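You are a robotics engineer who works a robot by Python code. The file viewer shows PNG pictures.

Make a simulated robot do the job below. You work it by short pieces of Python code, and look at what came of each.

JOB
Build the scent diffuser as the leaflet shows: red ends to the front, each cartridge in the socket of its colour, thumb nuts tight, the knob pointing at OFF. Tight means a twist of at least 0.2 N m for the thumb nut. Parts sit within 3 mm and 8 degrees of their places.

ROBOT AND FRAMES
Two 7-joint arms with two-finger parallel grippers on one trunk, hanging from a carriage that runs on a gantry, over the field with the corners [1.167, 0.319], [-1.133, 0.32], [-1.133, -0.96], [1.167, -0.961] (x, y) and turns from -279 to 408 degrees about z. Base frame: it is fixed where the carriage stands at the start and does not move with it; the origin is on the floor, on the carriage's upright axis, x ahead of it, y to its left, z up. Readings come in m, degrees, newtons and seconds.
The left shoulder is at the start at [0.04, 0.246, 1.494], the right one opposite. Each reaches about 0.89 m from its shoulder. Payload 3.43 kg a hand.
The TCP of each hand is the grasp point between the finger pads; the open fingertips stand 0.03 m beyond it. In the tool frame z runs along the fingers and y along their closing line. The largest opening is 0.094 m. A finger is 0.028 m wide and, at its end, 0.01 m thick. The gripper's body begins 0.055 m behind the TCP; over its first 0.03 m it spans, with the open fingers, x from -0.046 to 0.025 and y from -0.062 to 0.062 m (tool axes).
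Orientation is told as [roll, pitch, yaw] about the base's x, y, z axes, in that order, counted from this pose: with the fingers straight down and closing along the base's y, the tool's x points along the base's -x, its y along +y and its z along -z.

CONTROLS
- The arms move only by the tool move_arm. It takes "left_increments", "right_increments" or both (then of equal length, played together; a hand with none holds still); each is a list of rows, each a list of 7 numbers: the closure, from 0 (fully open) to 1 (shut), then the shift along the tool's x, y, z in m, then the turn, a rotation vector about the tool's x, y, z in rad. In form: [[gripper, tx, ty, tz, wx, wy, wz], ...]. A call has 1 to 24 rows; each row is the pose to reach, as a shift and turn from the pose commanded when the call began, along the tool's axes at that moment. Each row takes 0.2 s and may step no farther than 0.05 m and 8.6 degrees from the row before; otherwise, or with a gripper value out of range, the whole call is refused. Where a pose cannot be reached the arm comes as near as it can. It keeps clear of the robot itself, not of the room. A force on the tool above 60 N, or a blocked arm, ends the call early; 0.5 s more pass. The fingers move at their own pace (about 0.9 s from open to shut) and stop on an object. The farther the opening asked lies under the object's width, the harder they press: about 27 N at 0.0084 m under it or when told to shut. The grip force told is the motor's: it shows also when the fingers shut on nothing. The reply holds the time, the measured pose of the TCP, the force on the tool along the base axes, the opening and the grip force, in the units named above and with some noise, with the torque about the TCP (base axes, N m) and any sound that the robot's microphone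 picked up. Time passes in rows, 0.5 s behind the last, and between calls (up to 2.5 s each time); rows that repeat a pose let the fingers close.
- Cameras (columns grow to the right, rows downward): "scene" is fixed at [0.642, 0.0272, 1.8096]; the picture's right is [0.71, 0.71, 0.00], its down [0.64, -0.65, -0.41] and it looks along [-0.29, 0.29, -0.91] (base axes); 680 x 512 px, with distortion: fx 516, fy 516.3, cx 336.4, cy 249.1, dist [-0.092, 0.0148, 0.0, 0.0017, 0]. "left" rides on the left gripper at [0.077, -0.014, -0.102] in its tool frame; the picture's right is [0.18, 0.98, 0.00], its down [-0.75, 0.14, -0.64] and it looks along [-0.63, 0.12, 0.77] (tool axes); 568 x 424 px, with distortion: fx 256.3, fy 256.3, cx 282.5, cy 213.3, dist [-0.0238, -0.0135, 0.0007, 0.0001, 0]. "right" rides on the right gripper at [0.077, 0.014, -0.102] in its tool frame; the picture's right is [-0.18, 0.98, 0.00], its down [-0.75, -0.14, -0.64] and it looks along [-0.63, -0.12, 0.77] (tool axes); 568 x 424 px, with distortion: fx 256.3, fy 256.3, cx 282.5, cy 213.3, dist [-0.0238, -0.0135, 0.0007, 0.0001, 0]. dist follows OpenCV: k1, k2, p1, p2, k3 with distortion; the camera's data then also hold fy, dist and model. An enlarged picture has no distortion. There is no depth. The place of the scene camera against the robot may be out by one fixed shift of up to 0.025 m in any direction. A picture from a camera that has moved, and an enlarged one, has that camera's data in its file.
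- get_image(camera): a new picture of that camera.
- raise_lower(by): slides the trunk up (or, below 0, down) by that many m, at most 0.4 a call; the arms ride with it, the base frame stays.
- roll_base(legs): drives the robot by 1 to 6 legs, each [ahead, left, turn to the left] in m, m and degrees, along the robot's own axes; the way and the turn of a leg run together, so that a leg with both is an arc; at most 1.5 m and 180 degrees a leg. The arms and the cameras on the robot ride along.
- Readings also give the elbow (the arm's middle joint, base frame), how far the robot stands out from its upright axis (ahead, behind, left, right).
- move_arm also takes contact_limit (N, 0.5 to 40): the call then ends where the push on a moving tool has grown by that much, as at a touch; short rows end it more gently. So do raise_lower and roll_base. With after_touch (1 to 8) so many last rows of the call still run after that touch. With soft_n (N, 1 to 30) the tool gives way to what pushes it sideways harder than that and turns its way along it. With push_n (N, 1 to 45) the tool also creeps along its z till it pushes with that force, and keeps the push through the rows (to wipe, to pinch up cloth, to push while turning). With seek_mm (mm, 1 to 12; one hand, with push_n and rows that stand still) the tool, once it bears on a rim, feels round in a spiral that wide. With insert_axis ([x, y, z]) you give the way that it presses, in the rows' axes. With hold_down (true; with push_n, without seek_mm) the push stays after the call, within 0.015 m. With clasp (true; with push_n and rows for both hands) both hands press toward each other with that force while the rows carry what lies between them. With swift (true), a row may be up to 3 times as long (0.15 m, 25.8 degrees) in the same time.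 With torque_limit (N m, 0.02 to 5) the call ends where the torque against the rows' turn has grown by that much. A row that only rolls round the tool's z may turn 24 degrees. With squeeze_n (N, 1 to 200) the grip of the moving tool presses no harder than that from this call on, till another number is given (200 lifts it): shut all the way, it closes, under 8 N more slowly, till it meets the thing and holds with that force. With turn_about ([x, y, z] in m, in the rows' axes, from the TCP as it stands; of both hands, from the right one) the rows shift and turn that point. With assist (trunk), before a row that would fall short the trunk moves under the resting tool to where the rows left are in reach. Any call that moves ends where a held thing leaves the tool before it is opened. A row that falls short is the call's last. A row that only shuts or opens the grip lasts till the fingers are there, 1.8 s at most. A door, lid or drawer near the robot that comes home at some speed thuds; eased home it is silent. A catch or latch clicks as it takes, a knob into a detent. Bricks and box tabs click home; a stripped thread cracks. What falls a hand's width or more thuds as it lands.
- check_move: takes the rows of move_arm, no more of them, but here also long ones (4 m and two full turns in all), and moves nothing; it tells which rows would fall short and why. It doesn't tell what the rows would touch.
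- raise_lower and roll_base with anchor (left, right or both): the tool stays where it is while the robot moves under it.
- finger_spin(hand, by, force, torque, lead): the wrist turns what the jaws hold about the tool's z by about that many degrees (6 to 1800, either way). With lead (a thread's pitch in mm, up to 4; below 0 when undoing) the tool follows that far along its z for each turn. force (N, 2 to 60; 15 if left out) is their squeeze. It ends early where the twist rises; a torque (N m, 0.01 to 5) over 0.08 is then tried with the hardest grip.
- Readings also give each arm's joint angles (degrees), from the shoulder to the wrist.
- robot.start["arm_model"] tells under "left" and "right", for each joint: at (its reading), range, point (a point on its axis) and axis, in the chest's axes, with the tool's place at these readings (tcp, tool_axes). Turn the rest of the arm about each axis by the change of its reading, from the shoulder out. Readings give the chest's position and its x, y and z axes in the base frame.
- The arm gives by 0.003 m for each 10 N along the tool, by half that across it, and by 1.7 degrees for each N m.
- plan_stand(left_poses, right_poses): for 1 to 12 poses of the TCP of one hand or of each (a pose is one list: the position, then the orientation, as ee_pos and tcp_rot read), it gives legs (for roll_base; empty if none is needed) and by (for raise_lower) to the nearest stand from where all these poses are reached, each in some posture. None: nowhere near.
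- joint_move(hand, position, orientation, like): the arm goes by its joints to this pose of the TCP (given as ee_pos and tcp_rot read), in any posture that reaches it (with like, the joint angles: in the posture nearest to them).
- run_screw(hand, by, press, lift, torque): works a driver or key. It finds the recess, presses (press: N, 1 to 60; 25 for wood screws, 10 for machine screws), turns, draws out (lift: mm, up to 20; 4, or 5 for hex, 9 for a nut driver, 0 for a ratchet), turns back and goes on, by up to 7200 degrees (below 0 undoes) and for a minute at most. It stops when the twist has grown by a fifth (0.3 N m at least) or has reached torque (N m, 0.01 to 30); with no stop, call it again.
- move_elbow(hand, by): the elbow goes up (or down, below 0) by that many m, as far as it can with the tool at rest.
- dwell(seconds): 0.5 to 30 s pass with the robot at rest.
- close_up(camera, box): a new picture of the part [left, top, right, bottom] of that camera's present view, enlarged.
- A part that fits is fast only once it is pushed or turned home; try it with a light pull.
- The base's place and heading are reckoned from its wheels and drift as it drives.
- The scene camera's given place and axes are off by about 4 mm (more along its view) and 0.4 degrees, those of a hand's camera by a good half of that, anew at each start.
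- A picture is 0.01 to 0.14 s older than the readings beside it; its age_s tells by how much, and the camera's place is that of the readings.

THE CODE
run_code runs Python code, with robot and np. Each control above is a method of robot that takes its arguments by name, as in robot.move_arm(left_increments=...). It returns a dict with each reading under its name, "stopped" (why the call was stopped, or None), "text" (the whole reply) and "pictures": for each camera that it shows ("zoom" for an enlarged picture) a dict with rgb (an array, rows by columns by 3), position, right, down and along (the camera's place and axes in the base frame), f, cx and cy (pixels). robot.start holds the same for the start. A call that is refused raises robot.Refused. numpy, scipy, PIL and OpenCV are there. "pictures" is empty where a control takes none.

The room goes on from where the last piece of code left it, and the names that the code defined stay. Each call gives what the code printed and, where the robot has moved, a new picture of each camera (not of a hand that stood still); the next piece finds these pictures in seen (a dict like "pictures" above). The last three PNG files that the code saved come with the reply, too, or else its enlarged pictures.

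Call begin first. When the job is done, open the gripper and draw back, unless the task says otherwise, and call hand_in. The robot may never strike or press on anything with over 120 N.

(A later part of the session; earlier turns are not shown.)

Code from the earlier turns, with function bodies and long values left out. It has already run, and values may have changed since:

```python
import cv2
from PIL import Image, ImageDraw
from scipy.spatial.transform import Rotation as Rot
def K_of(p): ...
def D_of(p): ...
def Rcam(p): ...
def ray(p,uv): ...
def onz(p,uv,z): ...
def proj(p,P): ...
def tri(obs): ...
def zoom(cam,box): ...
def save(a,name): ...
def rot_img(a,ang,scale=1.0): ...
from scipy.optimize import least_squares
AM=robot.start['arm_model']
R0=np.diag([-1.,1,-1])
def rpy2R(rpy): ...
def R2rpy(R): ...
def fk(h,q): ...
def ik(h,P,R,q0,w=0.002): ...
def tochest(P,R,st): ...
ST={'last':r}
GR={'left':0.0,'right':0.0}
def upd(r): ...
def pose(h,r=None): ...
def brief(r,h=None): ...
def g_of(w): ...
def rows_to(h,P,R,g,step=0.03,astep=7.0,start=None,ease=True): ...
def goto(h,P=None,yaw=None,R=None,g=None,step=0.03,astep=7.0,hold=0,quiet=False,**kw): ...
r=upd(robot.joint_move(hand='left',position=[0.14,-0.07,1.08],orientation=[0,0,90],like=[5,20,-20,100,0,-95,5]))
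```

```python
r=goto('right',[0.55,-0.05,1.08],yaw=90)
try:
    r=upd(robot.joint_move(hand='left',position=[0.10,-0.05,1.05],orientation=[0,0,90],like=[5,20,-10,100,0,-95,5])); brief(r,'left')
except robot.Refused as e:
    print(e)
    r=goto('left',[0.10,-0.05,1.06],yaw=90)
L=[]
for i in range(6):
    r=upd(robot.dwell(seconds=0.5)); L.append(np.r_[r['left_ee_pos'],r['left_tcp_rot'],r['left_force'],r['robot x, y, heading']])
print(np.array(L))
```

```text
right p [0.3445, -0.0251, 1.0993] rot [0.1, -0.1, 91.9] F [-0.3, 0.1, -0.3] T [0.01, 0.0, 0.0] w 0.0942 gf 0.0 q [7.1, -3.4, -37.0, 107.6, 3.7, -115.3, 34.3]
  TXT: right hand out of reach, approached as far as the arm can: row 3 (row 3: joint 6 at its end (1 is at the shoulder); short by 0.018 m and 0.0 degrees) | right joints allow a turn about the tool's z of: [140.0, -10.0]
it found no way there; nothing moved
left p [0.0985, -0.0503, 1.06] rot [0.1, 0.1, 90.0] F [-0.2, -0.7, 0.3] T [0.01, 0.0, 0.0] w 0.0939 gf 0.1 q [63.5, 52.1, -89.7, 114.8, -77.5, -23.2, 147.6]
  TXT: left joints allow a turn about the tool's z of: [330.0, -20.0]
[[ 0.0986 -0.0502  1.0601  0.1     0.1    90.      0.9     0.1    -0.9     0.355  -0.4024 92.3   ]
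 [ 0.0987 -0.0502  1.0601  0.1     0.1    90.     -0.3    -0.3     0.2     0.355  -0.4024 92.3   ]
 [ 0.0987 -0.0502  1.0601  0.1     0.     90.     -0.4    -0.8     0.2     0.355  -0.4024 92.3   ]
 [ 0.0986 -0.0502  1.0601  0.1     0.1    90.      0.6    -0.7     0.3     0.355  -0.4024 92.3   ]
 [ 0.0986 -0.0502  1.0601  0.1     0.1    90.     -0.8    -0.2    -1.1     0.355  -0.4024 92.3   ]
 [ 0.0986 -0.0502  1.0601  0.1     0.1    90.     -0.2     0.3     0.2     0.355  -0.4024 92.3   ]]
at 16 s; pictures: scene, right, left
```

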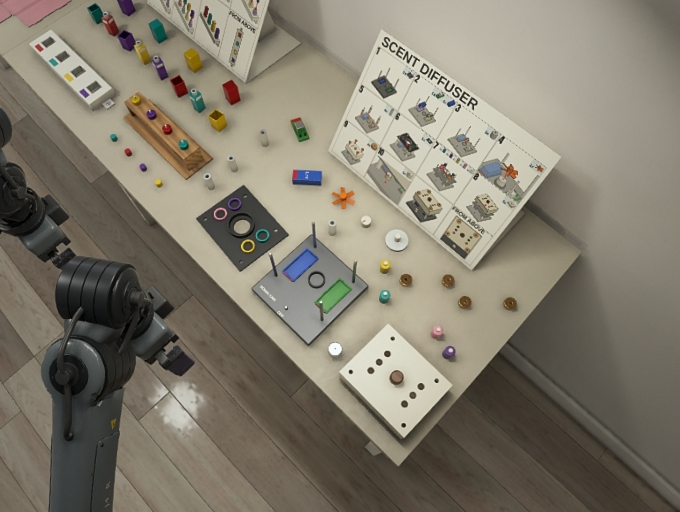

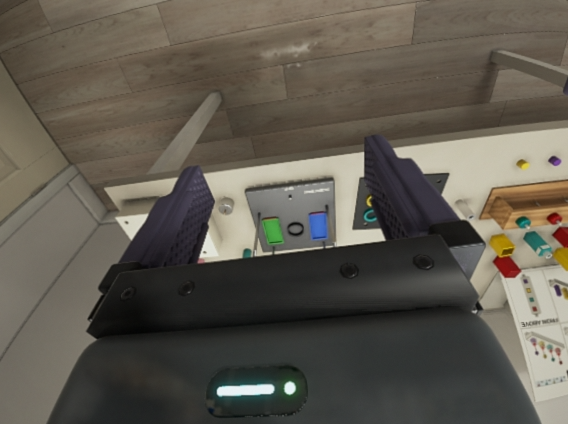

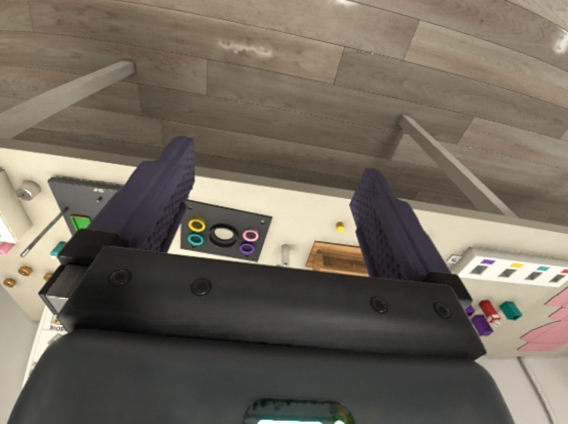

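```python
r=goto('right',[0.345,-0.03,1.03],yaw=90)
r=goto('right',[0.56,-0.08,1.02],yaw=90)
r=goto('left',[0.10,-0.08,1.02],yaw=90)
r=upd(robot.move_elbow(hand='left',by=-0.25)); brief(r,'left'); print(r['left_elbow'],r['right_elbow'])
```

```text
right p [0.3454, -0.0323, 1.0275] rot [0.0, 0.0, 89.9] F [0.3, 0.4, 0.1] T [0.0, 0.0, 0.02] w 0.0942 gf 0.0 q [4.0, -1.1, -38.3, 100.5, 6.3, -104.5, 34.6]
  TXT: right joints allow a turn about the tool's z of: [180.0, -20.0]
right p [0.558, -0.0784, 1.0218] rot [0.1, 0.1, 89.9] F [0.1, -0.6, 0.2] T [-0.03, 0.0, 0.02] w 0.0942 gf 0.2 q [-18.8, 4.2, -8.4, 121.6, 6.2, -102.5, 5.7]
  TXT: right joints allow a turn about the tool's z of: [190.0, 0.0]
left p [0.1002, -0.0785, 1.0201] rot [0.2, 0.0, 90.0] F [0.0, 1.6, 0.0] T [-0.03, -0.02, -0.01] w 0.0939 gf 0.0 q [62.1, 52.3, -97.0, 114.9, -69.7, -27.4, 146.3]
  TXT: left joints allow a turn about the tool's z of: [330.0, -30.0]
left p [0.1004, -0.079, 1.02] rot [0.0, 0.1, 89.9] F [0.0, -0.2, -0.4] T [0.0, -0.01, 0.02] w 0.0939 gf 0.1 q [43.0, 51.6, -72.3, 113.2, -81.0, -33.4, 141.9]
  TXT: left hand out of reach, approached as far as the arm can: row 1
[-0.1414, -0.2211, 1.3295] [0.6245, -0.4324, 1.1642]
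at 22 s; pictures: scene, right, left
```

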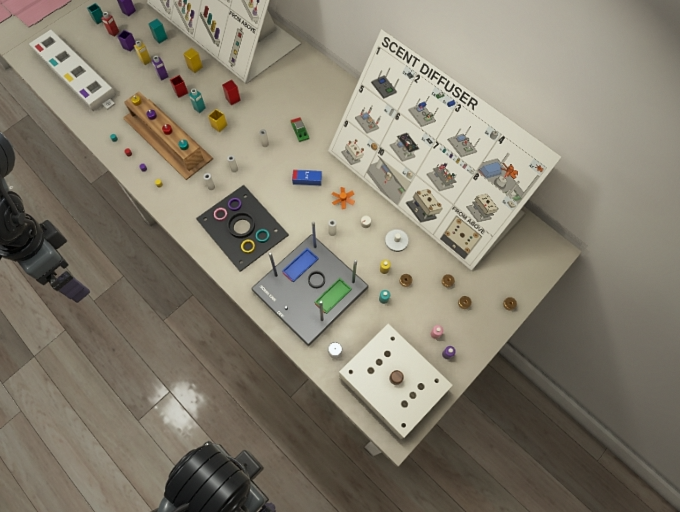

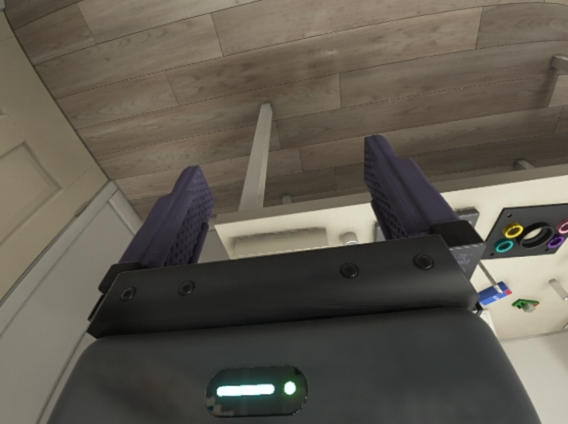

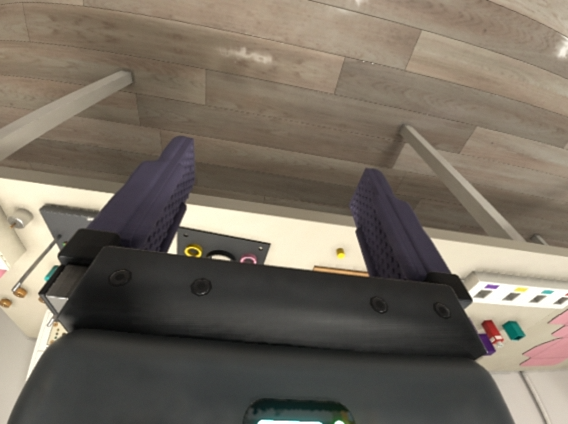

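```python
print(robot.check_move(right_increments=[[0,0,0,0,0,0,-0.1*i] for i in range(1,16)])['text'])
print(robot.check_move(right_increments=[[0,0,0,0,0,0,0.14*i] for i in range(1,24)])['text'])
try:
    r=upd(robot.joint_move(hand='left',position=[0.12,-0.06,1.0],orientation=[0,0,90],like=[-15,5,-8,115,6,-100,5])); brief(r,'left')
except robot.Refused as e:
    print(e)
```

```text
right hand would fall short: row 2, 3, 4, 5, 6, 7, 8, 9, 10, 11, 12, 13, 14, 15 (row 2: the arm would meet the robot's body; short by 0.0 m and 6.0 degrees; another posture of the arm reaches the last pose; with assist the robot looks for a place from which the rows are in reach)
every row is in reach
left p [0.12, -0.0591, 1.0004] rot [0.0, 0.0, 90.1] F [0.1, 0.5, 0.6] T [0.01, 0.0, 0.01] w 0.0939 gf 0.0 q [-13.3, 1.0, -4.2, 113.6, -0.1, -100.1, 2.2]
at 25 s; pictures: scene, left
```

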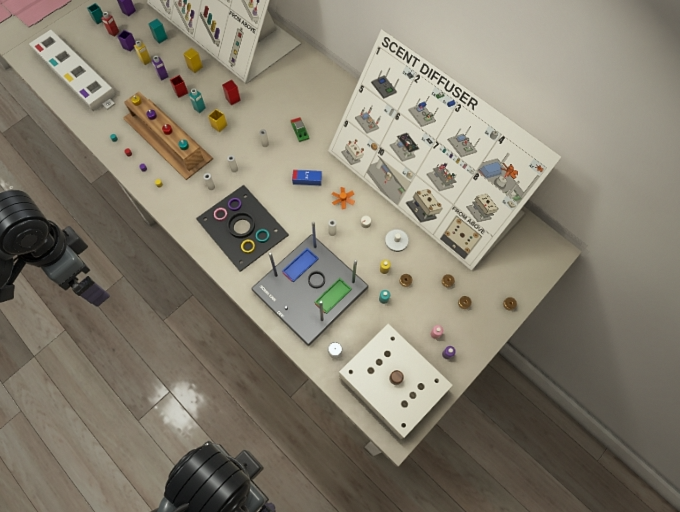

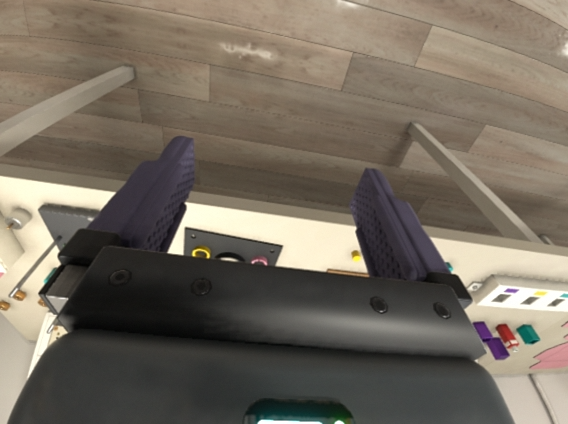

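```python
r=upd(robot.roll_base(legs=[[0.36,0,0]])); print(r['text'])
```

```text
time_s: 27.6
left_ee_pos: [0.1026, 0.3, 0.9998]
left_tcp_rot: [0.1, -0.2, 90.3]
left_force: [-0.7, -0.5, -0.7]
left_wrist_torque: [-0.01, -0.04, 0.05]
left_gripper_width: 0.0939
left_gripper_force: 0.0
left_joint angles: [-13.2, 1.0, -4.2, 113.5, -0.2, -100.1, 2.3]
left_elbow: [0.0897, -0.0619, 1.1552]
right_ee_pos: [0.541, 0.2815, 1.0216]
right_tcp_rot: [0.1, 0.2, 90.2]
right_force: [0.4, -0.3, 0.6]
right_wrist_torque: [0.01, -0.03, -0.02]
right_gripper_width: 0.0942
right_gripper_force: 0.1
right_joint angles: [-18.8, 4.2, -8.4, 121.8, 6.2, -102.8, 5.7]
right_elbow: [0.6079, -0.0699, 1.1651]
trunk travel left (down, up): [-0.727, 0.054]
robot x, y, heading: [0.3406, -0.0416, 92.5]
stands out: [0.399, 0.107, 0.306, 0.322]
chest position: [0.3407, -0.0425, 1.4932]
chest axes: [[-0.0445, 0.999, -0.0003], [-0.999, -0.0445, 0.0], [0.0, 0.0003, 1.0]]
at 28 s; pictures: scene, right, left
```

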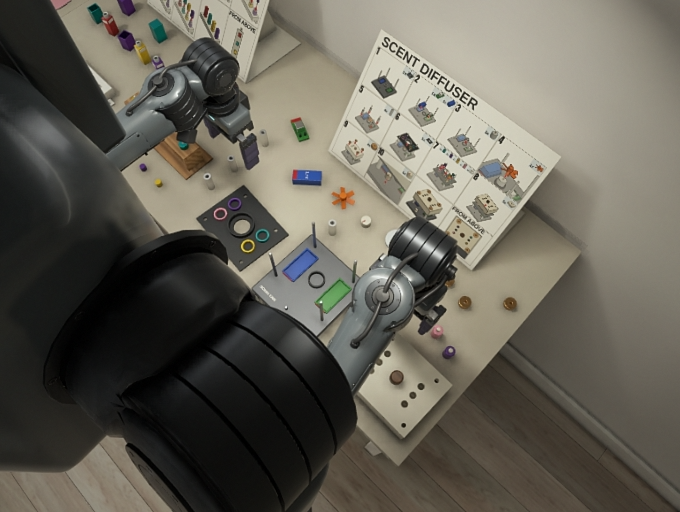

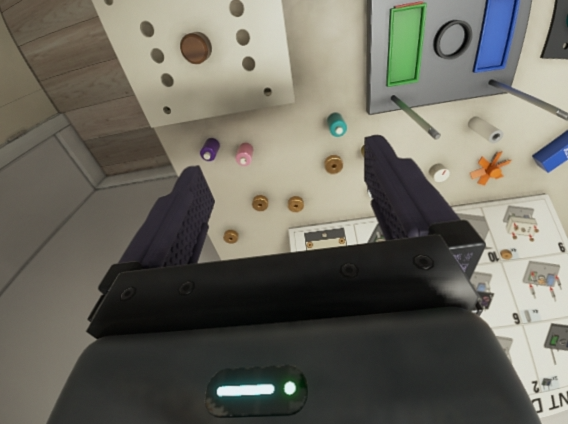

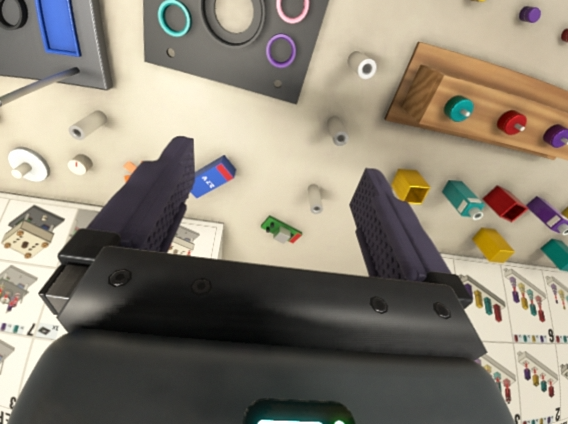

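```python
def chk(h,P,R,start=None):
    rows=rows_to(h,P,R,GR[h],0.04,8.0,start=start)
    if len(rows)>24:
        idx=np.linspace(0,len(rows)-1,24).round().astype(int); rows=[rows[i] for i in idx]
    return robot.check_move(**{h+'_increments':[[float(x) for x in q] for q in rows]})['text']
def go(h,P=None,yaw=None,R=None,**kw):
    p0,Rc=pose(h)
    if P is None: P=p0
    if R is None: R=rpy2R([0,0,yaw]) if yaw is not None else Rc
    t=chk(h,P,R)
    if 'every row' not in t: raise RuntimeError('not in reach: '+t)
    return goto(h,P,R=R,**kw)
r=go('right',[0.66,0.30,0.98],yaw=70)
r=go('left',[0.30,0.27,0.97],yaw=90)
r=upd(robot.raise_lower(by=-0.05,anchor='both')); brief(r); print(r['chest position'])
r=go('left',[0.35,0.27,0.97],yaw=90)
```

```text
right p [0.6606, 0.2988, 0.9808] rot [-0.1, 0.1, 69.8] F [-1.2, 0.0, -0.2] T [0.0, -0.02, 0.0] w 0.0942 gf 0.0 q [-15.4, -2.0, 12.5, 112.2, 12.0, -97.0, -1.8]
  TXT: right joints allow a turn about the tool's z of: [210.0, -140.0]
left p [0.3035, 0.2696, 0.9699] rot [-0.1, 0.3, 89.8] F [-0.2, 0.0, 0.4] T [0.0, -0.02, -0.02] w 0.0939 gf 0.1 q [-5.0, 4.7, -40.2, 102.9, 4.6, -96.1, 33.2]
  TXT: left joints allow a turn about the tool's z of: [190.0, -190.0]
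left p [0.3021, 0.2685, 0.9722] rot [-0.1, 0.2, 89.7] F [0.6, 0.6, -0.6] T [0.0, -0.01, -0.01] w 0.0939 gf 0.2 q [-4.6, 4.9, -40.5, 106.6, 4.8, -100.1, 33.3]
right p [0.6604, 0.2987, 0.9804] rot [-0.1, 0.0, 69.9] F [-0.3, -0.1, 0.2] T [0.02, 0.01, 0.01] w 0.0942 gf 0.0 q [-15.4, -1.2, 12.2, 115.9, 11.2, -100.8, -0.5]
  TXT: right hand out of reach, approached as far as the arm can: row 1
[0.3403, -0.0427, 1.469]
left p [0.3495, 0.2714, 0.9683] rot [0.1, 0.2, 90.4] F [0.0, -0.2, 0.5] T [-0.01, -0.03, 0.02] w 0.0939 gf 0.0 q [-0.1, 1.4, -46.5, 100.5, 5.8, -99.6, 38.5]
  TXT: left joints allow a turn about the tool's z of: [150.0, -180.0]
at 33 s; pictures: scene, right, left
```

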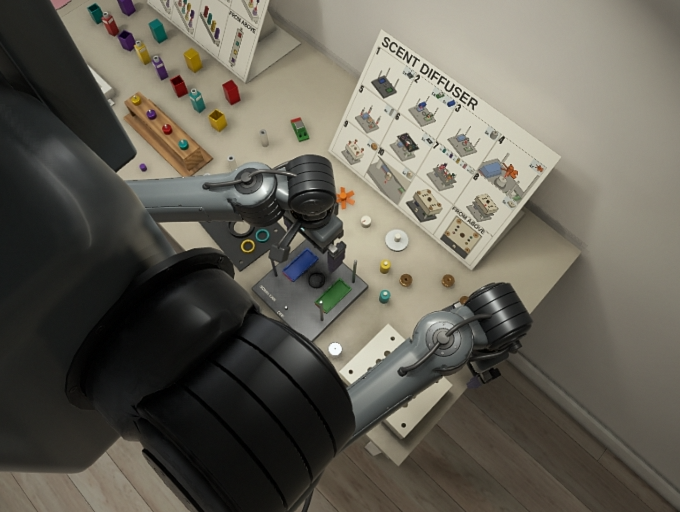

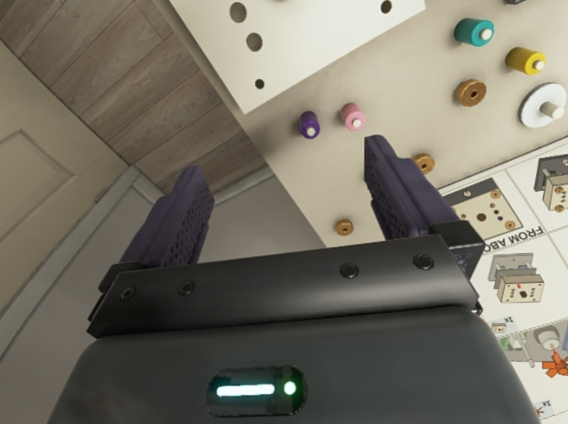

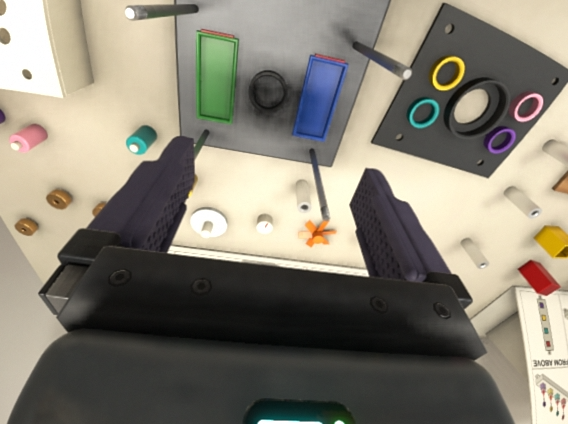

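```python
import time,datetime
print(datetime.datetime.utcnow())
def settle(t=0.5):
    return upd(robot.dwell(seconds=t))
for i in range(3):
    r=settle(); print(r['time_s'],r['left_ee_pos'],r['left_tcp_rot'],r['chest position'])
r=go('left',[0.35,0.20,0.97],yaw=90)
for i in range(5):
    r=settle(); print(r['time_s'],r['left_ee_pos'],r['left_tcp_rot'],r['chest position'])
r=go('left',[0.35,0.20,0.97],yaw=90)
for i in range(2):
    r=settle(); print(r['time_s'],r['left_ee_pos'],r['left_tcp_rot'],r['chest position'])
p=robot.get_image(camera='left')['pictures']['left']; print({k:v for k,v in p.items() if k!='rgb'})
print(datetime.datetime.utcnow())
```

```text
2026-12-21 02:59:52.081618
34.0 [0.3495, 0.2715, 0.9684] [0.0, 0.2, 90.2] [0.3403, -0.0427, 1.469]
34.5 [0.3494, 0.2715, 0.9683] [0.0, 0.2, 90.2] [0.3403, -0.0427, 1.469]
35.0 [0.3494, 0.2715, 0.9683] [0.0, 0.2, 90.2] [0.3403, -0.0427, 1.469]
left p [0.3504, 0.2001, 0.9688] rot [-0.1, -0.1, 90.3] F [-0.9, 0.2, 0.1] T [-0.01, 0.03, 0.01] w 0.0939 gf 0.0 q [-4.3, 8.7, -55.6, 109.1, 7.6, -99.5, 46.3]
  TXT: left joints allow a turn about the tool's z of: [200.0, -160.0]
36.5 [0.3502, 0.1996, 0.9687] [-0.1, 0.0, 90.3] [0.3403, -0.0427, 1.469]
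37.0 [0.3502, 0.1996, 0.9686] [-0.1, 0.0, 90.3] [0.3403, -0.0427, 1.469]
37.5 [0.3502, 0.1996, 0.9687] [-0.1, 0.0, 90.3] [0.3403, -0.0427, 1.469]
38.0 [0.3502, 0.1996, 0.9686] [-0.1, 0.0, 90.3] [0.3403, -0.0427, 1.469]
38.5 [0.3502, 0.1996, 0.9686] [-0.1, 0.0, 90.3] [0.3403, -0.0427, 1.469]
left p [0.3513, 0.2008, 0.9699] rot [0.2, -0.4, 89.8] F [-0.2, -0.3, 0.1] T [-0.03, 0.03, 0.01] w 0.0939 gf 0.1 q [-3.8, 8.9, -56.1, 109.2, 7.4, -99.8, 46.5]
  TXT: left joints allow a turn about the tool's z of: [200.0, -160.0]
39.6 [0.3512, 0.2008, 0.9698] [0.3, -0.3, 89.7] [0.3403, -0.0427, 1.469]
40.1 [0.3513, 0.2007, 0.9698] [0.3, -0.3, 89.7] [0.3403, -0.0427, 1.469]
{'position': array([0.3652, 0.1242, 1.0715]), 'right': array([-0.9839, -0.1788,  0.0054]), 'down': array([-0.1331,  0.7517,  0.646 ]), 'along': array([-0.1195,  0.6349, -0.7633]), 'f': 256.3, 'cx': 282.5, 'cy': 213.3, 'fy': 256.3, 'dist': array([-0.0238, -0.0135,  0.0007,  0.0001,  0.    ]), 'model': 'radial', 'age_s': 0.132}
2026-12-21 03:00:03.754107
at 40 s; pictures: scene, left
```

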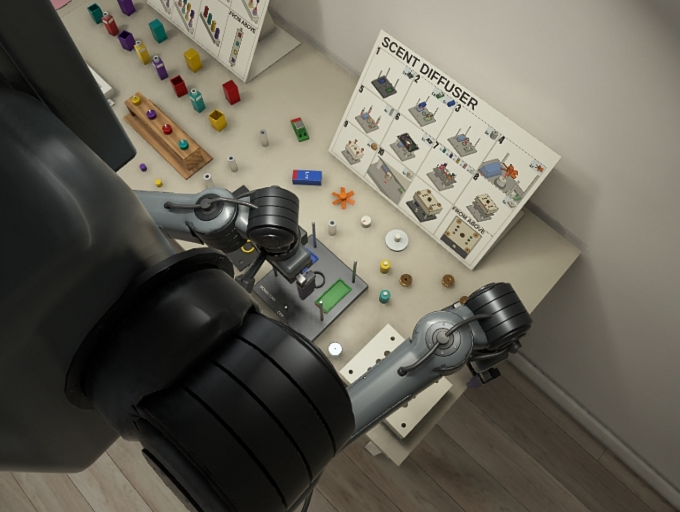

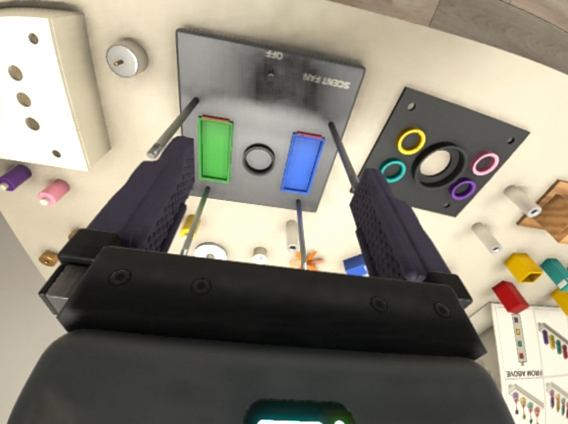

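```python
def rel(h,d,rv=(0,0,0),n=1,hold=0,**kw):
    p0,Rc=pose(h); dd=Rc.T@np.array(d,float); rr=Rc.T@np.array(rv,float)
    rows=[[GR[h]]+[float(x) for x in np.r_[dd,rr]*(i+1)/n] for i in range(n)]
    rows+= [rows[-1]]*hold
    return upd(robot.move_arm(**{h+'_increments':rows},**kw))
p00=pose('left')[0]; c=np.zeros(3)
def st(d,hold=1):
    global c
    c=c+np.array(d); r=rel('left',np.array(d)/1000,hold=hold)
    print('cmd',c,'meas',((np.array(r['left_ee_pos'])-p00)*1000).round(1),r['left_tcp_rot'],r['left_joint angles'])
for i in range(3): st([0,0,0])
for i in range(5): st([0.5,0,0])
for i in range(5): st([-0.5,0,0])
for i in range(4): st([0,0.5,0])
for i in range(4): st([0,-0.5,0])
for i in range(4): st([0,0,-3])
```

```text
cmd [0. 0. 0.] meas [0. 0. 0.] [0.3, -0.3, 89.7] [-3.8, 8.9, -56.1, 109.2, 7.4, -99.8, 46.5]
cmd [0. 0. 0.] meas [-0.1  0.   0. ] [0.3, -0.3, 89.7] [-3.8, 8.9, -56.1, 109.2, 7.4, -99.8, 46.5]
cmd [0. 0. 0.] meas [0. 0. 0.] [0.3, -0.3, 89.7] [-3.8, 8.9, -56.1, 109.2, 7.4, -99.8, 46.5]
cmd [0.5 0.  0. ] meas [ 0.1 -1.2  0.5] [0.3, -0.3, 89.7] [-3.8, 8.9, -56.3, 109.2, 7.4, -99.8, 46.6]
cmd [1. 0. 0.] meas [-0.1 -1.   0.5] [0.3, -0.3, 89.7] [-3.8, 8.9, -56.2, 109.2, 7.4, -99.8, 46.6]
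cmd [1.5 0.  0. ] meas [ 0.  -1.1  0.5] [0.3, -0.3, 89.7] [-3.8, 8.9, -56.2, 109.2, 7.4, -99.8, 46.6]
cmd [2. 0. 0.] meas [ 2.4 -0.7  0.8] [0.3, -0.3, 89.7] [-3.7, 8.7, -56.4, 109.0, 7.4, -99.9, 46.8]
cmd [2.5 0.  0. ] meas [ 2.3 -0.7  0.9] [0.3, -0.3, 89.7] [-3.7, 8.7, -56.4, 109.0, 7.4, -99.8, 46.8]
cmd [2. 0. 0.] meas [ 2.3 -0.7  0.8] [0.3, -0.3, 89.7] [-3.7, 8.7, -56.4, 109.0, 7.4, -99.8, 46.8]
cmd [1.5 0.  0. ] meas [ 2.3 -0.7  0.8] [0.3, -0.3, 89.7] [-3.7, 8.7, -56.4, 109.0, 7.4, -99.8, 46.8]
cmd [1. 0. 0.] meas [ 2.3 -0.7  0.9] [0.3, -0.3, 89.7] [-3.7, 8.7, -56.4, 109.0, 7.4, -99.8, 46.8]
cmd [0.5 0.  0. ] meas [-0.5 -1.4  1. ] [0.3, -0.3, 89.7] [-3.8, 8.9, -56.2, 109.2, 7.4, -99.8, 46.6]
cmd [0. 0. 0.] meas [-0.4 -1.4  1. ] [0.3, -0.3, 89.7] [-3.8, 8.9, -56.2, 109.2, 7.4, -99.8, 46.6]
cmd [0.  0.5 0. ] meas [-0.3 -1.4  1. ] [0.3, -0.3, 89.7] [-3.8, 8.9, -56.3, 109.2, 7.4, -99.8, 46.6]
cmd [0. 1. 0.] meas [ 0.4 -0.6  0.4] [0.3, -0.3, 89.7] [-3.8, 8.9, -56.0, 109.2, 7.4, -99.8, 46.4]
cmd [0.  1.5 0. ] meas [-0.4  0.8  1.9] [0.3, -0.3, 89.7] [-3.8, 8.8, -56.0, 109.2, 7.4, -99.9, 46.4]
cmd [0. 2. 0.] meas [1.3 0.4 0.7] [0.3, -0.3, 89.7] [-3.7, 8.7, -56.0, 109.0, 7.4, -99.9, 46.3]
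cmd [0.  1.5 0. ] meas [-1.1 -0.1  2.8] [0.3, -0.3, 89.7] [-3.8, 8.8, -56.0, 109.2, 7.4, -99.9, 46.4]
cmd [0. 1. 0.] meas [-1.  -0.2  2.7] [0.3, -0.3, 89.7] [-3.8, 8.8, -56.0, 109.2, 7.4, -99.9, 46.4]
cmd [0.  0.5 0. ] meas [-0.5 -0.6 -0.4] [0.3, -0.3, 89.7] [-3.8, 8.8, -56.2, 109.0, 7.4, -99.8, 46.5]
cmd [0. 0. 0.] meas [-0.2 -1.7  0.9] [0.3, -0.3, 89.7] [-3.8, 9.0, -56.4, 109.3, 7.4, -99.9, 46.7]
cmd [ 0.  0. -3.] meas [-0.8 -1.1 -2.9] [0.3, -0.3, 89.7] [-3.9, 9.0, -56.3, 108.8, 7.4, -99.4, 46.6]
cmd [ 0.  0. -6.] meas [ 1.   0.7 -6.1] [0.3, -0.3, 89.7] [-4.0, 8.8, -56.0, 108.2, 7.4, -98.9, 46.4]
cmd [ 0.  0. -9.] meas [ 0.8  0.7 -8.9] [0.3, -0.4, 89.7] [-4.0, 8.8, -56.0, 107.8, 7.4, -98.4, 46.3]
cmd [  0.   0. -12.] meas [ -0.5  -0.7 -11.1] [0.4, -0.3, 89.8] [-4.2, 8.9, -56.0, 107.6, 7.4, -98.0, 46.3]
at 54 s; pictures: scene, left
```

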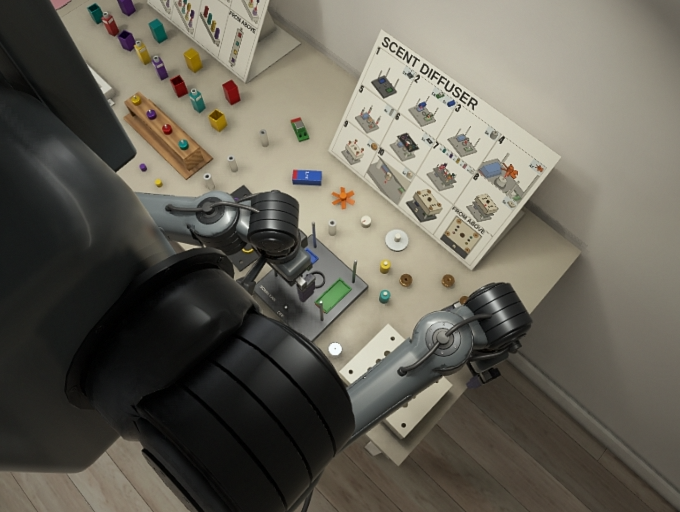

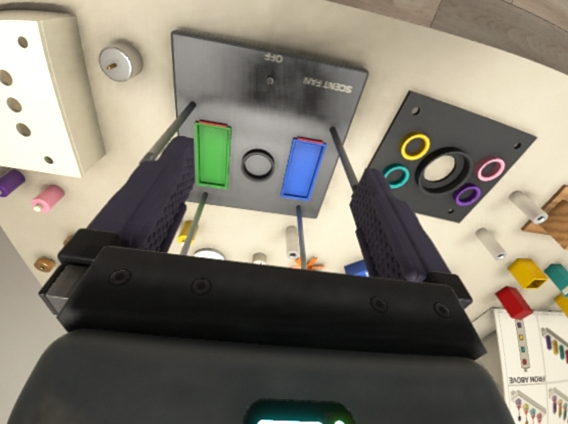

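```python
def fine(h,P,R=None,tol=0.0003,ztol=0.003,atol=0.5,maxit=40,gain=0.7,verbose=False):
    P=np.array(P,float)
    if R is None: R=pose(h)[1]
    for it in range(maxit):
        p,Rc=pose(h); e=P-p; rv=Rot.from_matrix(R@Rc.T).as_rotvec(); ea=np.degrees(np.linalg.norm(rv))
        if verbose: print(it,(e*1000).round(1),round(ea,2))
        if np.hypot(*e[:2])<=tol and abs(e[2])<=ztol and ea<=atol: break
        d=e*gain
        if np.linalg.norm(e)>0.004: d=e
        elif abs(e[2])<ztol*0.5: d[2]*=0.3
        r=rel(h,d,rv*(0.7 if ea>atol*0.7 else 0.0),n=1+int(np.linalg.norm(d)/0.02),hold=1)
        if r['stopped']: print('STOP',r['stopped']); break
    p,Rc=pose(h)
    print('fine',h,'it',it,'err',((p-P)*1000).round(2),'rot',ST['last'][h+'_tcp_rot'])
    return p
def trunk(by,**kw):
    return upd(robot.raise_lower(by=float(by),**kw))
t0=time.time()
fine('left',[0.35,0.21,0.97],rpy2R([0,0,90]),verbose=True)
print(time.time()-t0)
for by in [-0.005,-0.002,-0.001,0.008]:
    r=trunk(by); print(by,r['left_ee_pos'],r['left_tcp_rot'],r['chest position'],r['time_s'])
r=trunk(-0.01,contact_limit=3); print(r['left_ee_pos'],r['left_tcp_rot'],r['chest position'],r['time_s'],r['stopped'])
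r=trunk(0.01); print(r['left_ee_pos'],r['left_tcp_rot'],r['chest position'],r['time_s'],r['stopped'])
```

```text
0 [-0.8 10.  11.3] 0.54
1 [-1.7  0.3  0.3] 0.22
2 [1.1 1.3 1.2] 0.22
3 [ 1.1 -0.2  1.3] 0.22
4 [-0.5  0.  -0.4] 0.22
5 [-0.6  0.1 -0.3] 0.22
6 [-0.5  0.1 -0.3] 0.22
7 [ 0.8 -2.3  0.2] 0.22
8 [-0.1  0.8  0.3] 0.22
9 [0.9 0.4 0.7] 0.22
10 [-0.5  1.3 -1.7] 0.22
11 [-0.4 -2.1  0.5] 0.22
12 [ 0.5  1.  -0.2] 0.22
13 [ 0.2 -0.6  0.3] 0.22
14 [ 0.1 -0.5  0.3] 0.22
15 [ 0.1 -0.5  0.3] 0.22
16 [-0.1 -1.1 -0.8] 0.22
17 [-1.5  1.  -0.2] 0.22
18 [ 0.7  0.9 -0.2] 0.22
19 [ 0.  -1.1  0.1] 0.22
20 [-0.1 -1.1  0. ] 0.22
21 [0.1 1.4 0.6] 0.22
22 [-0.4  0.5 -0.1] 0.22
23 [-0.5  0.6 -0.1] 0.22
24 [0.6 0.1 1.4] 0.22
25 [ 0.1 -0.7 -0.1] 0.22
26 [ 1.4 -0.4  0.7] 0.22
27 [-0.7  0.6  0. ] 0.22
28 [-0.6  0.5  0. ] 0.22
29 [-0.1 -0.9  0.9] 0.22
30 [-0.1 -0.8  0.9] 0.22
31 [ 0.1  0.1 -0.6] 0.22
fine left it 31 err [-0.1 -0.1  0.6] rot [0.0, 0.1, 89.8]
18.80675435066223
-0.005 [0.3497, 0.2088, 0.9654] [0.0, 0.1, 89.8] [0.34, -0.0423, 1.4667] 72.0
-0.002 [0.35, 0.2088, 0.964] [0.0, 0.1, 89.8] [0.3397, -0.0421, 1.4633] 72.7
-0.001 [0.3512, 0.2088, 0.9632] [0.0, 0.1, 89.8] [0.3396, -0.0421, 1.4633] 73.3
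0.008 [0.35, 0.2079, 0.9697] [0.0, 0.1, 89.8] [0.3397, -0.0426, 1.4667] 74.0
[0.3492, 0.2096, 0.9605] [0.0, 0.1, 89.8] [0.3415, -0.0427, 1.4602] 75.4 None
[0.3498, 0.2092, 0.9686] [0.0, 0.1, 89.8] [0.3408, -0.0429, 1.4682] 76.2 None
at 76 s; pictures: scene, left
```

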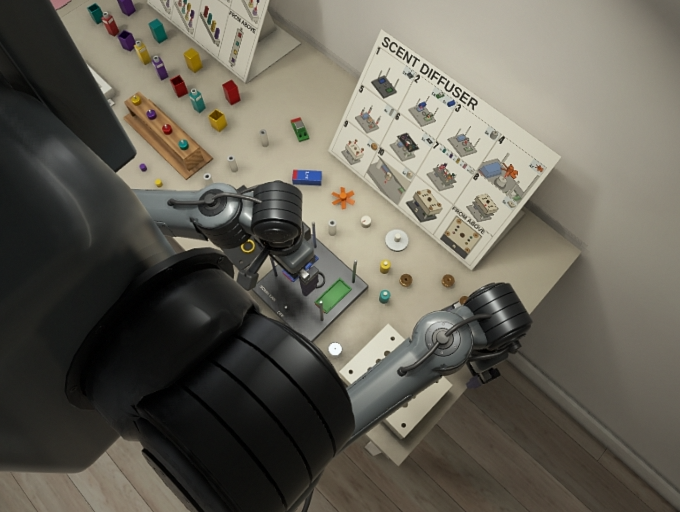

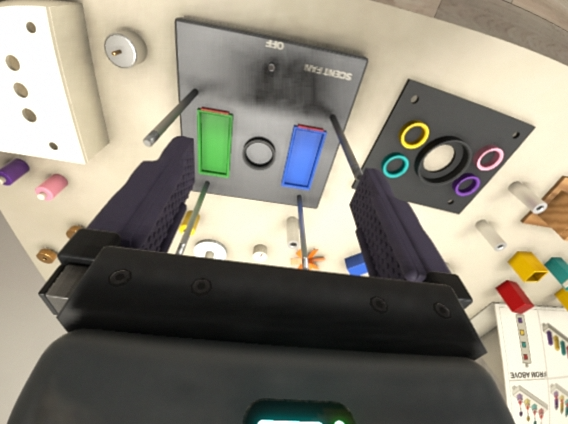

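```python
def gray(p): return cv2.cvtColor(np.asarray(p['rgb']),cv2.COLOR_RGB2GRAY).astype(np.float32)
box=[260,20,360,95]
z0=zoom('left',box); g0=gray(z0); print(z0['f'],g0.shape)
win=cv2.createHanningWindow(g0.shape[::-1],cv2.CV_32F)
p00=pose('left')[0]; c=np.zeros(3)
def st(d):
    global c
    c=c+np.array(d); r=rel('left',np.array(d)/1000,hold=1)
    z=zoom('left',box); s,_=cv2.phaseCorrelate(g0.copy(),gray(z),win)
    print('cmd',c,'meas',((np.array(r['left_ee_pos'])-p00)*1000).round(1),'img mm',(np.array(s)*0.22/z['f']*1000).round(2),'campos',((np.array(z['position'])-z0['position'])*1000).round(1))
for i in range(5): st([0.5,0,0])
for i in range(7): st([-0.5,0,0])
for i in range(4): st([0,0.5,0])
for i in range(4): st([0,-0.5,0])
st([21,0,0]);st([-20,0,0]);st([-20,0,0]);st([20,0,0]);st([0,20,0]);st([0,-20,0]);st([0,0,20]);st([0,0,-20])
save(z0['rgb'],'a.png')
```

```text
1366.1 (421, 568)
cmd [0.5 0.  0. ] meas [0.2 0.  0.4] img mm [0.12 0.06] campos [0.1 0.  0.3]
cmd [1. 0. 0.] meas [ 1.7 -0.2  1.9] img mm [1.54 0.36] campos [ 1.2  0.2 -0.4]
cmd [1.5 0.  0. ] meas [ 1.7 -0.2  1.9] img mm [1.47 0.3 ] campos [ 1.1  0.2 -0.4]
cmd [2. 0. 0.] meas [1.2 0.4 1.4] img mm [1.75 0.2 ] campos [ 1.8  1.5 -0.7]
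cmd [2.5 0.  0. ] meas [3.4 0.8 0.5] img mm [2.59 0.2 ] campos [ 3.6 -0.4  0.1]
cmd [2. 0. 0.] meas [3.2 0.9 0.5] img mm [2.73 0.59] campos [ 3.4 -0.3  0. ]
cmd [1.5 0.  0. ] meas [ 0.3 -1.   1.1] img mm [1.24 0.35] campos [ 0.6 -0.5 -0.9]
cmd [1. 0. 0.] meas [ 0.4 -1.   1.1] img mm [1.35 0.37] campos [ 0.7 -0.5 -0.9]
cmd [0.5 0.  0. ] meas [0.5 0.5 0.7] img mm [ 1.13 -0.15] campos [1.2 1.3 1.3]
cmd [0. 0. 0.] meas [-1.  -0.8  2.5] img mm [-0.01 -0.31] campos [-0.2  0.8 -0.3]
cmd [-0.5  0.   0. ] meas [-1.  -0.8  2.3] img mm [-0.18 -0.1 ] campos [-0.2  0.8 -0.4]
cmd [-1.  0.  0.] meas [-1.  -0.8  2.3] img mm [-0.19 -0.15] campos [-0.2  0.8 -0.4]
cmd [-1.   0.5  0. ] meas [-1.8 -0.4  3. ] img mm [-0.78 -1.39] campos [0.5 0.4 2.1]
cmd [-1.  1.  0.] meas [-1.5  0.8  1.3] img mm [ 0.06 -1.98] campos [-0.3  2.2  0.8]
cmd [-1.   1.5  0. ] meas [-1.5  0.7  1.2] img mm [-0.74 -2.2 ] campos [-0.3  2.2  0.8]
cmd [-1.  2.  0.] meas [-1.5  0.7  1.2] img mm [-0.83 -2.23] campos [-0.3  2.2  0.8]
cmd [-1.   1.5  0. ] meas [-1.5  0.8  1.2] img mm [-0.78 -2.24] campos [-0.3  2.2  0.8]
cmd [-1.  1.  0.] meas [-1.5  0.8  1.2] img mm [-0.76 -2.24] campos [-0.3  2.2  0.8]
cmd [-1.   0.5  0. ] meas [-0.9  0.6  2.5] img mm [-0.15 -1.14] campos [-0.4  1.6  0.1]
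cmd [-1.  0.  0.] meas [-0.9 -0.1  1.2] img mm [-0.92 -0.71] campos [-1.6  0.8 -0.4]
cmd [20.  0.  0.] meas [19.4  0.7  1.2] img mm [20.91  3.88] campos [19.7  1.1 -1.6]
cmd [0. 0. 0.] meas [ 0.2 -0.1  0.4] img mm [0.56 0.28] campos [ 0.2  0.2 -0.9]
cmd [-20.   0.   0.] meas [-20.3  -1.1   2.8] img mm [-18.94  -2.29] campos [-19.4  -1.3   0.5]
cmd [0. 0. 0.] meas [-1.6 -1.4  1.6] img mm [-0.26  1.51] campos [-0.1 -0.8 -0.4]
cmd [ 0. 20.  0.] meas [-1.6 16.2  0.7] img mm [  5.39 -20.07] campos [-0.2 17.9 -1.4]
cmd [0. 0. 0.] meas [-0.3 -2.3  1.7] img mm [-0.68  1.75] campos [ 0.4 -0.4 -1.2]
cmd [ 0.  0. 20.] meas [-0.5 -3.3 21.3] img mm [-2.36 -2.33] campos [ 1.  -2.6 19.9]
cmd [0. 0. 0.] meas [ 0.  -2.6  1.5] img mm [0.17 1.38] campos [ 1.5 -0.5  0.6]
at 92 s; pictures: scene, a.png
```

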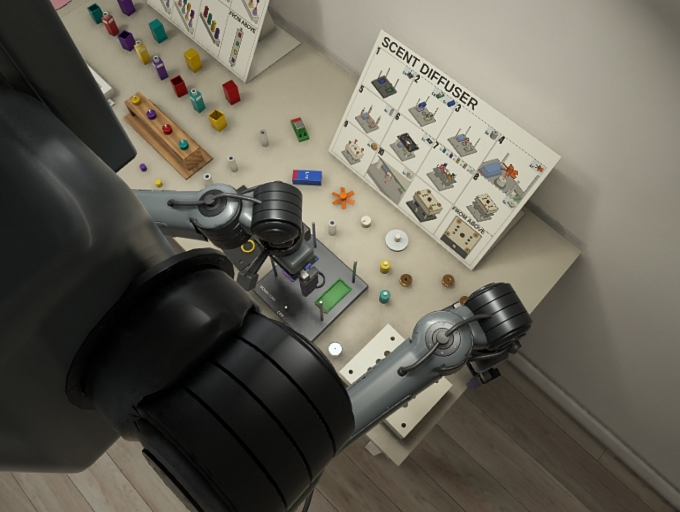

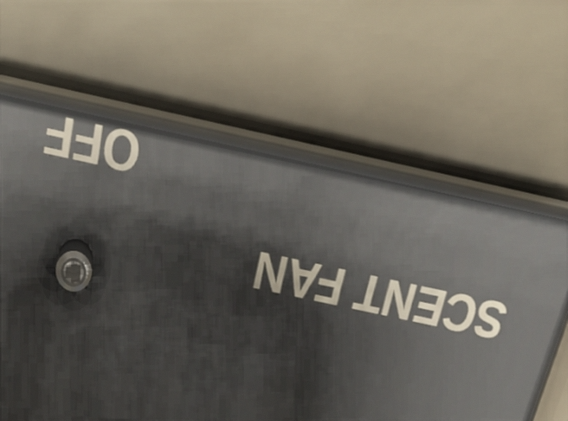

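```python
def snap(h,box=None):
    p=zoom(h,box) if box is not None else robot.get_image(camera=h)['pictures'][h]
    p=dict(p); p['hand']=h
    if h!='scene':
        p['tcp'],p['Rt']=pose(h)
    return p
def grid(a,step=50,scale=1.0):
    im=Image.fromarray(np.asarray(a).astype(np.uint8))
    if scale!=1: im=im.resize((int(im.width*scale),int(im.height*scale)),Image.LANCZOS)
    return np.array(im)
r=go('left',[0.35,0.20,0.99],yaw=90,quiet=True); settle()
V1=snap('left',[120,20,400,270])
r=go('left',[0.37,0.26,0.99],yaw=180); settle()
V2=snap('left',[130,0,450,250])
save(grid(V1['rgb'],scale=2),'a.png');save(grid(V2['rgb'],scale=2),'b.png')
print(V1['rgb'].shape,V2['rgb'].shape)
```

```text
left p [0.3707, 0.2605, 0.9924] rot [0.1, 0.1, 180.0] F [0.1, -0.6, 0.2] T [0.05, 0.0, 0.0] w 0.0939 gf 0.1 q [8.4, 3.6, -62.3, 101.1, 38.3, -104.9, 112.0]
  TXT: left joints allow a turn about the tool's z of: [130.0, -80.0]
(421, 568, 3) (421, 568, 3)
at 97 s; pictures: scene, left, a.png, b.png
```

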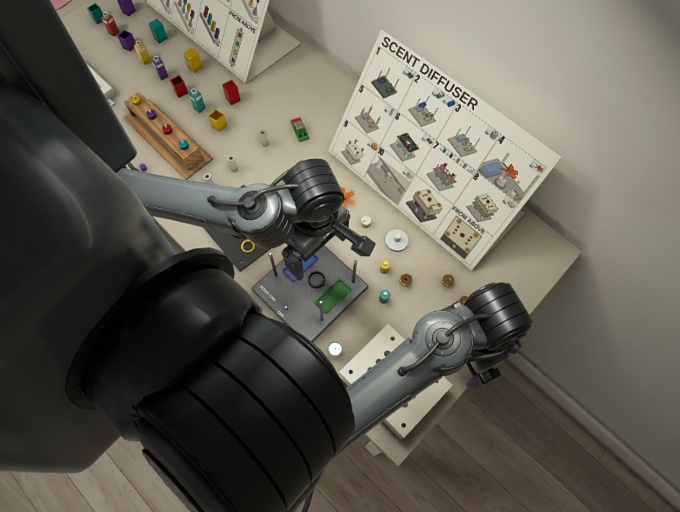

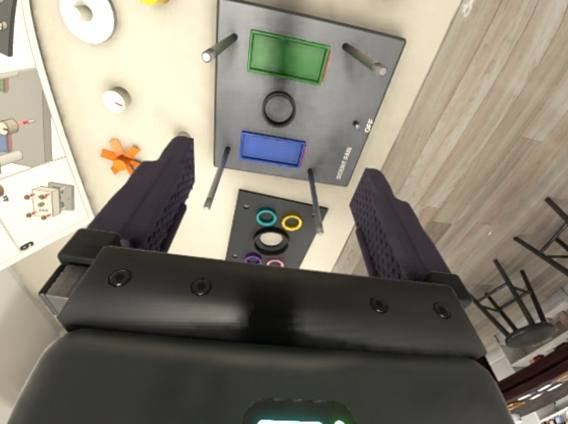

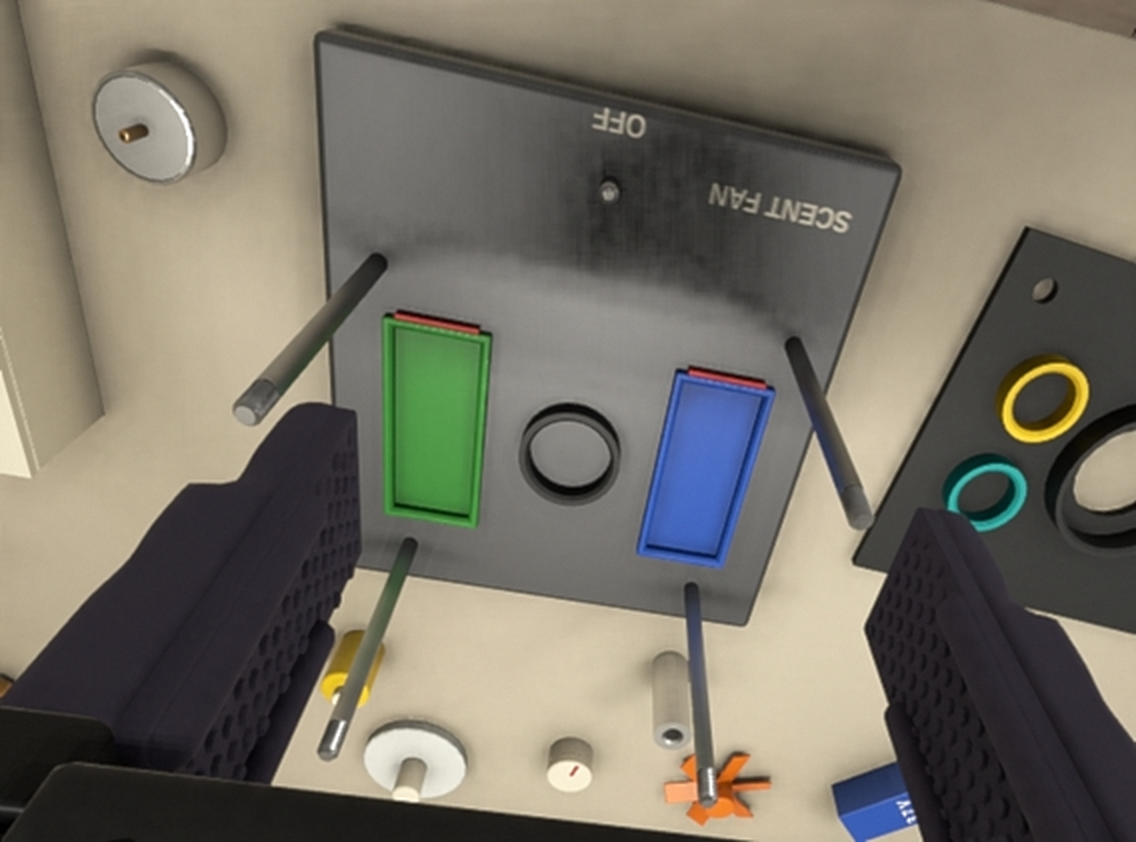

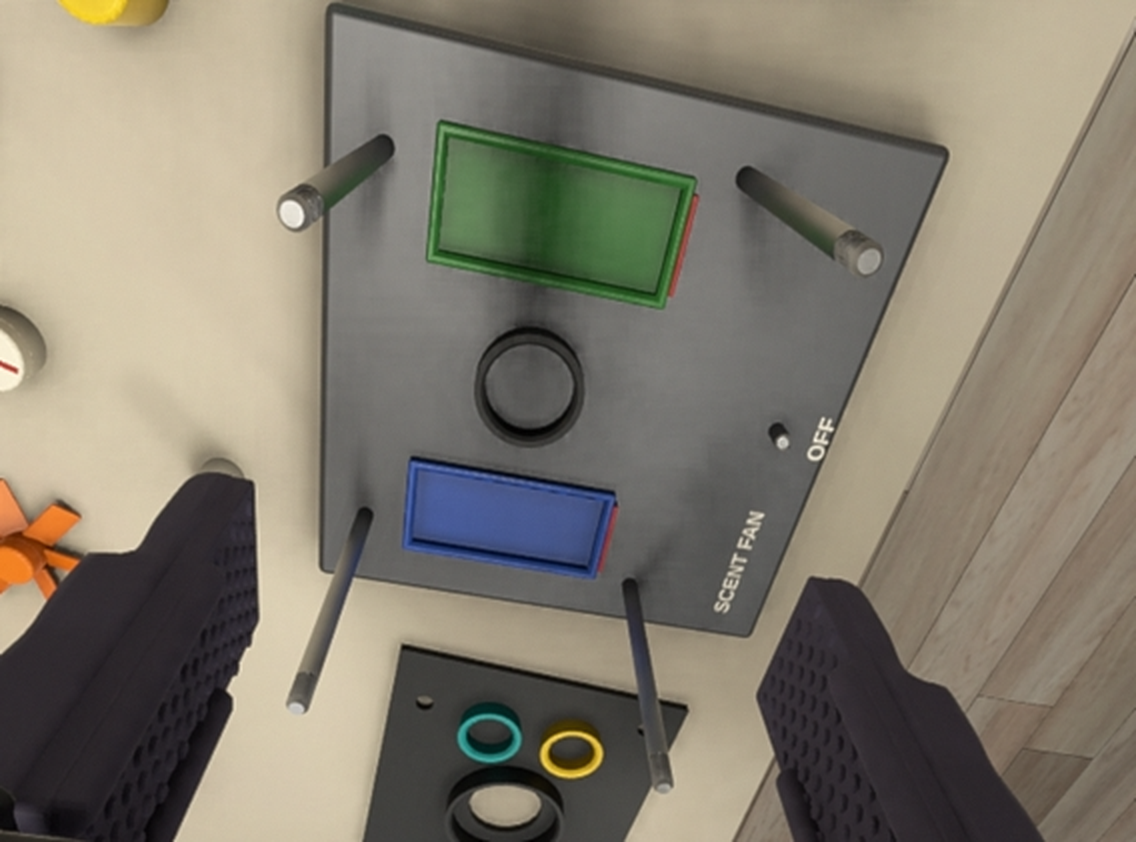

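```python
def s2(uv,s=2): return ((uv[0]+0.5)/s-0.5,(uv[1]+0.5)/s-0.5)
C={'rFR':((246,413),(869,261)),'rBR':((327,752),(293,213)),'rFL':((861,520),(664,787)),'rBL':((708,801),(297,708)),
'shaft':((609,193),(783,442)),'O':((635,126),(817,452)),'ring':((570,457),(529,391)),
'gFR':((384,315),(697,177)),'gFL':((492,333),(665,308)),'gBL':((478,527),(427,262)),'gBR':((385,516),(439,122)),
'bFR':((676,371),(616,492)),'bFL':((774,388),(597,579)),'bBL':((724,568),(404,550)),'bBR':((638,556),(411,459)),
'cFR':((318,37),(946,153)),'cFL':((899,168),(750,635)),'cBL':((746,624),(322,570)),
'teal':((985,496),(490,738)),'yel':((1046,403),(572,755)),'fBL':((691,589),(365,515)),'fFR':((378,262),(747,178))}
X0={}
for k,(a,b) in C.items():
    X0[k],e=tri([(V1,s2(a)),(V2,s2(b))]); print(k,X0[k],e)
```

```text
rFR [0.4288 0.2114 0.9297] [0.0014, 0.0014]
rBR [0.418  0.3117 0.9289] [0.0017, 0.0017]
rFL [0.2974 0.212  0.9295] [0.0015, 0.0015]
rBL [0.3083 0.3116 0.9297] [0.0018, 0.0018]
shaft [0.3631 0.1781 0.8292] [0.0017, 0.0017]
O [0.3589 0.1622 0.82  ] [0.0016, 0.0016]
ring [0.3631 0.2621 0.8252] [0.0019, 0.0019]
gFR [0.427  0.2262 0.8223] [0.0015, 0.0015]
gFL [0.3933 0.2257 0.8219] [0.0017, 0.0017]
gBL [0.3931 0.2976 0.823 ] [0.0018, 0.0018]
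gBR [0.4266 0.2975 0.8255] [0.0014, 0.0014]
bFR [0.3334 0.2265 0.8219] [0.0015, 0.0015]
bFL [0.3003 0.2255 0.8239] [0.002, 0.002]
bBL [0.2993 0.2972 0.8243] [0.0017, 0.0017]
bBR [0.3331 0.2977 0.8243] [0.0012, 0.0012]
cFR [0.4445 0.1588 0.8172] [0.0016, 0.0016]
cFL [0.2823 0.1583 0.8171] [0.0017, 0.0017]
cBL [0.2814 0.3276 0.8168] [0.0019, 0.0019]
teal [0.2098 0.2532 0.8165] [0.0022, 0.0022]
yel [0.2056 0.2155 0.8163] [0.0017, 0.0017]
fBL [0.3086 0.3122 0.8202] [0.0019, 0.0019]
fFR [0.4292 0.2117 0.8194] [0.0017, 0.0017]
at 97 s; pictures: none, as the robot has not moved
```

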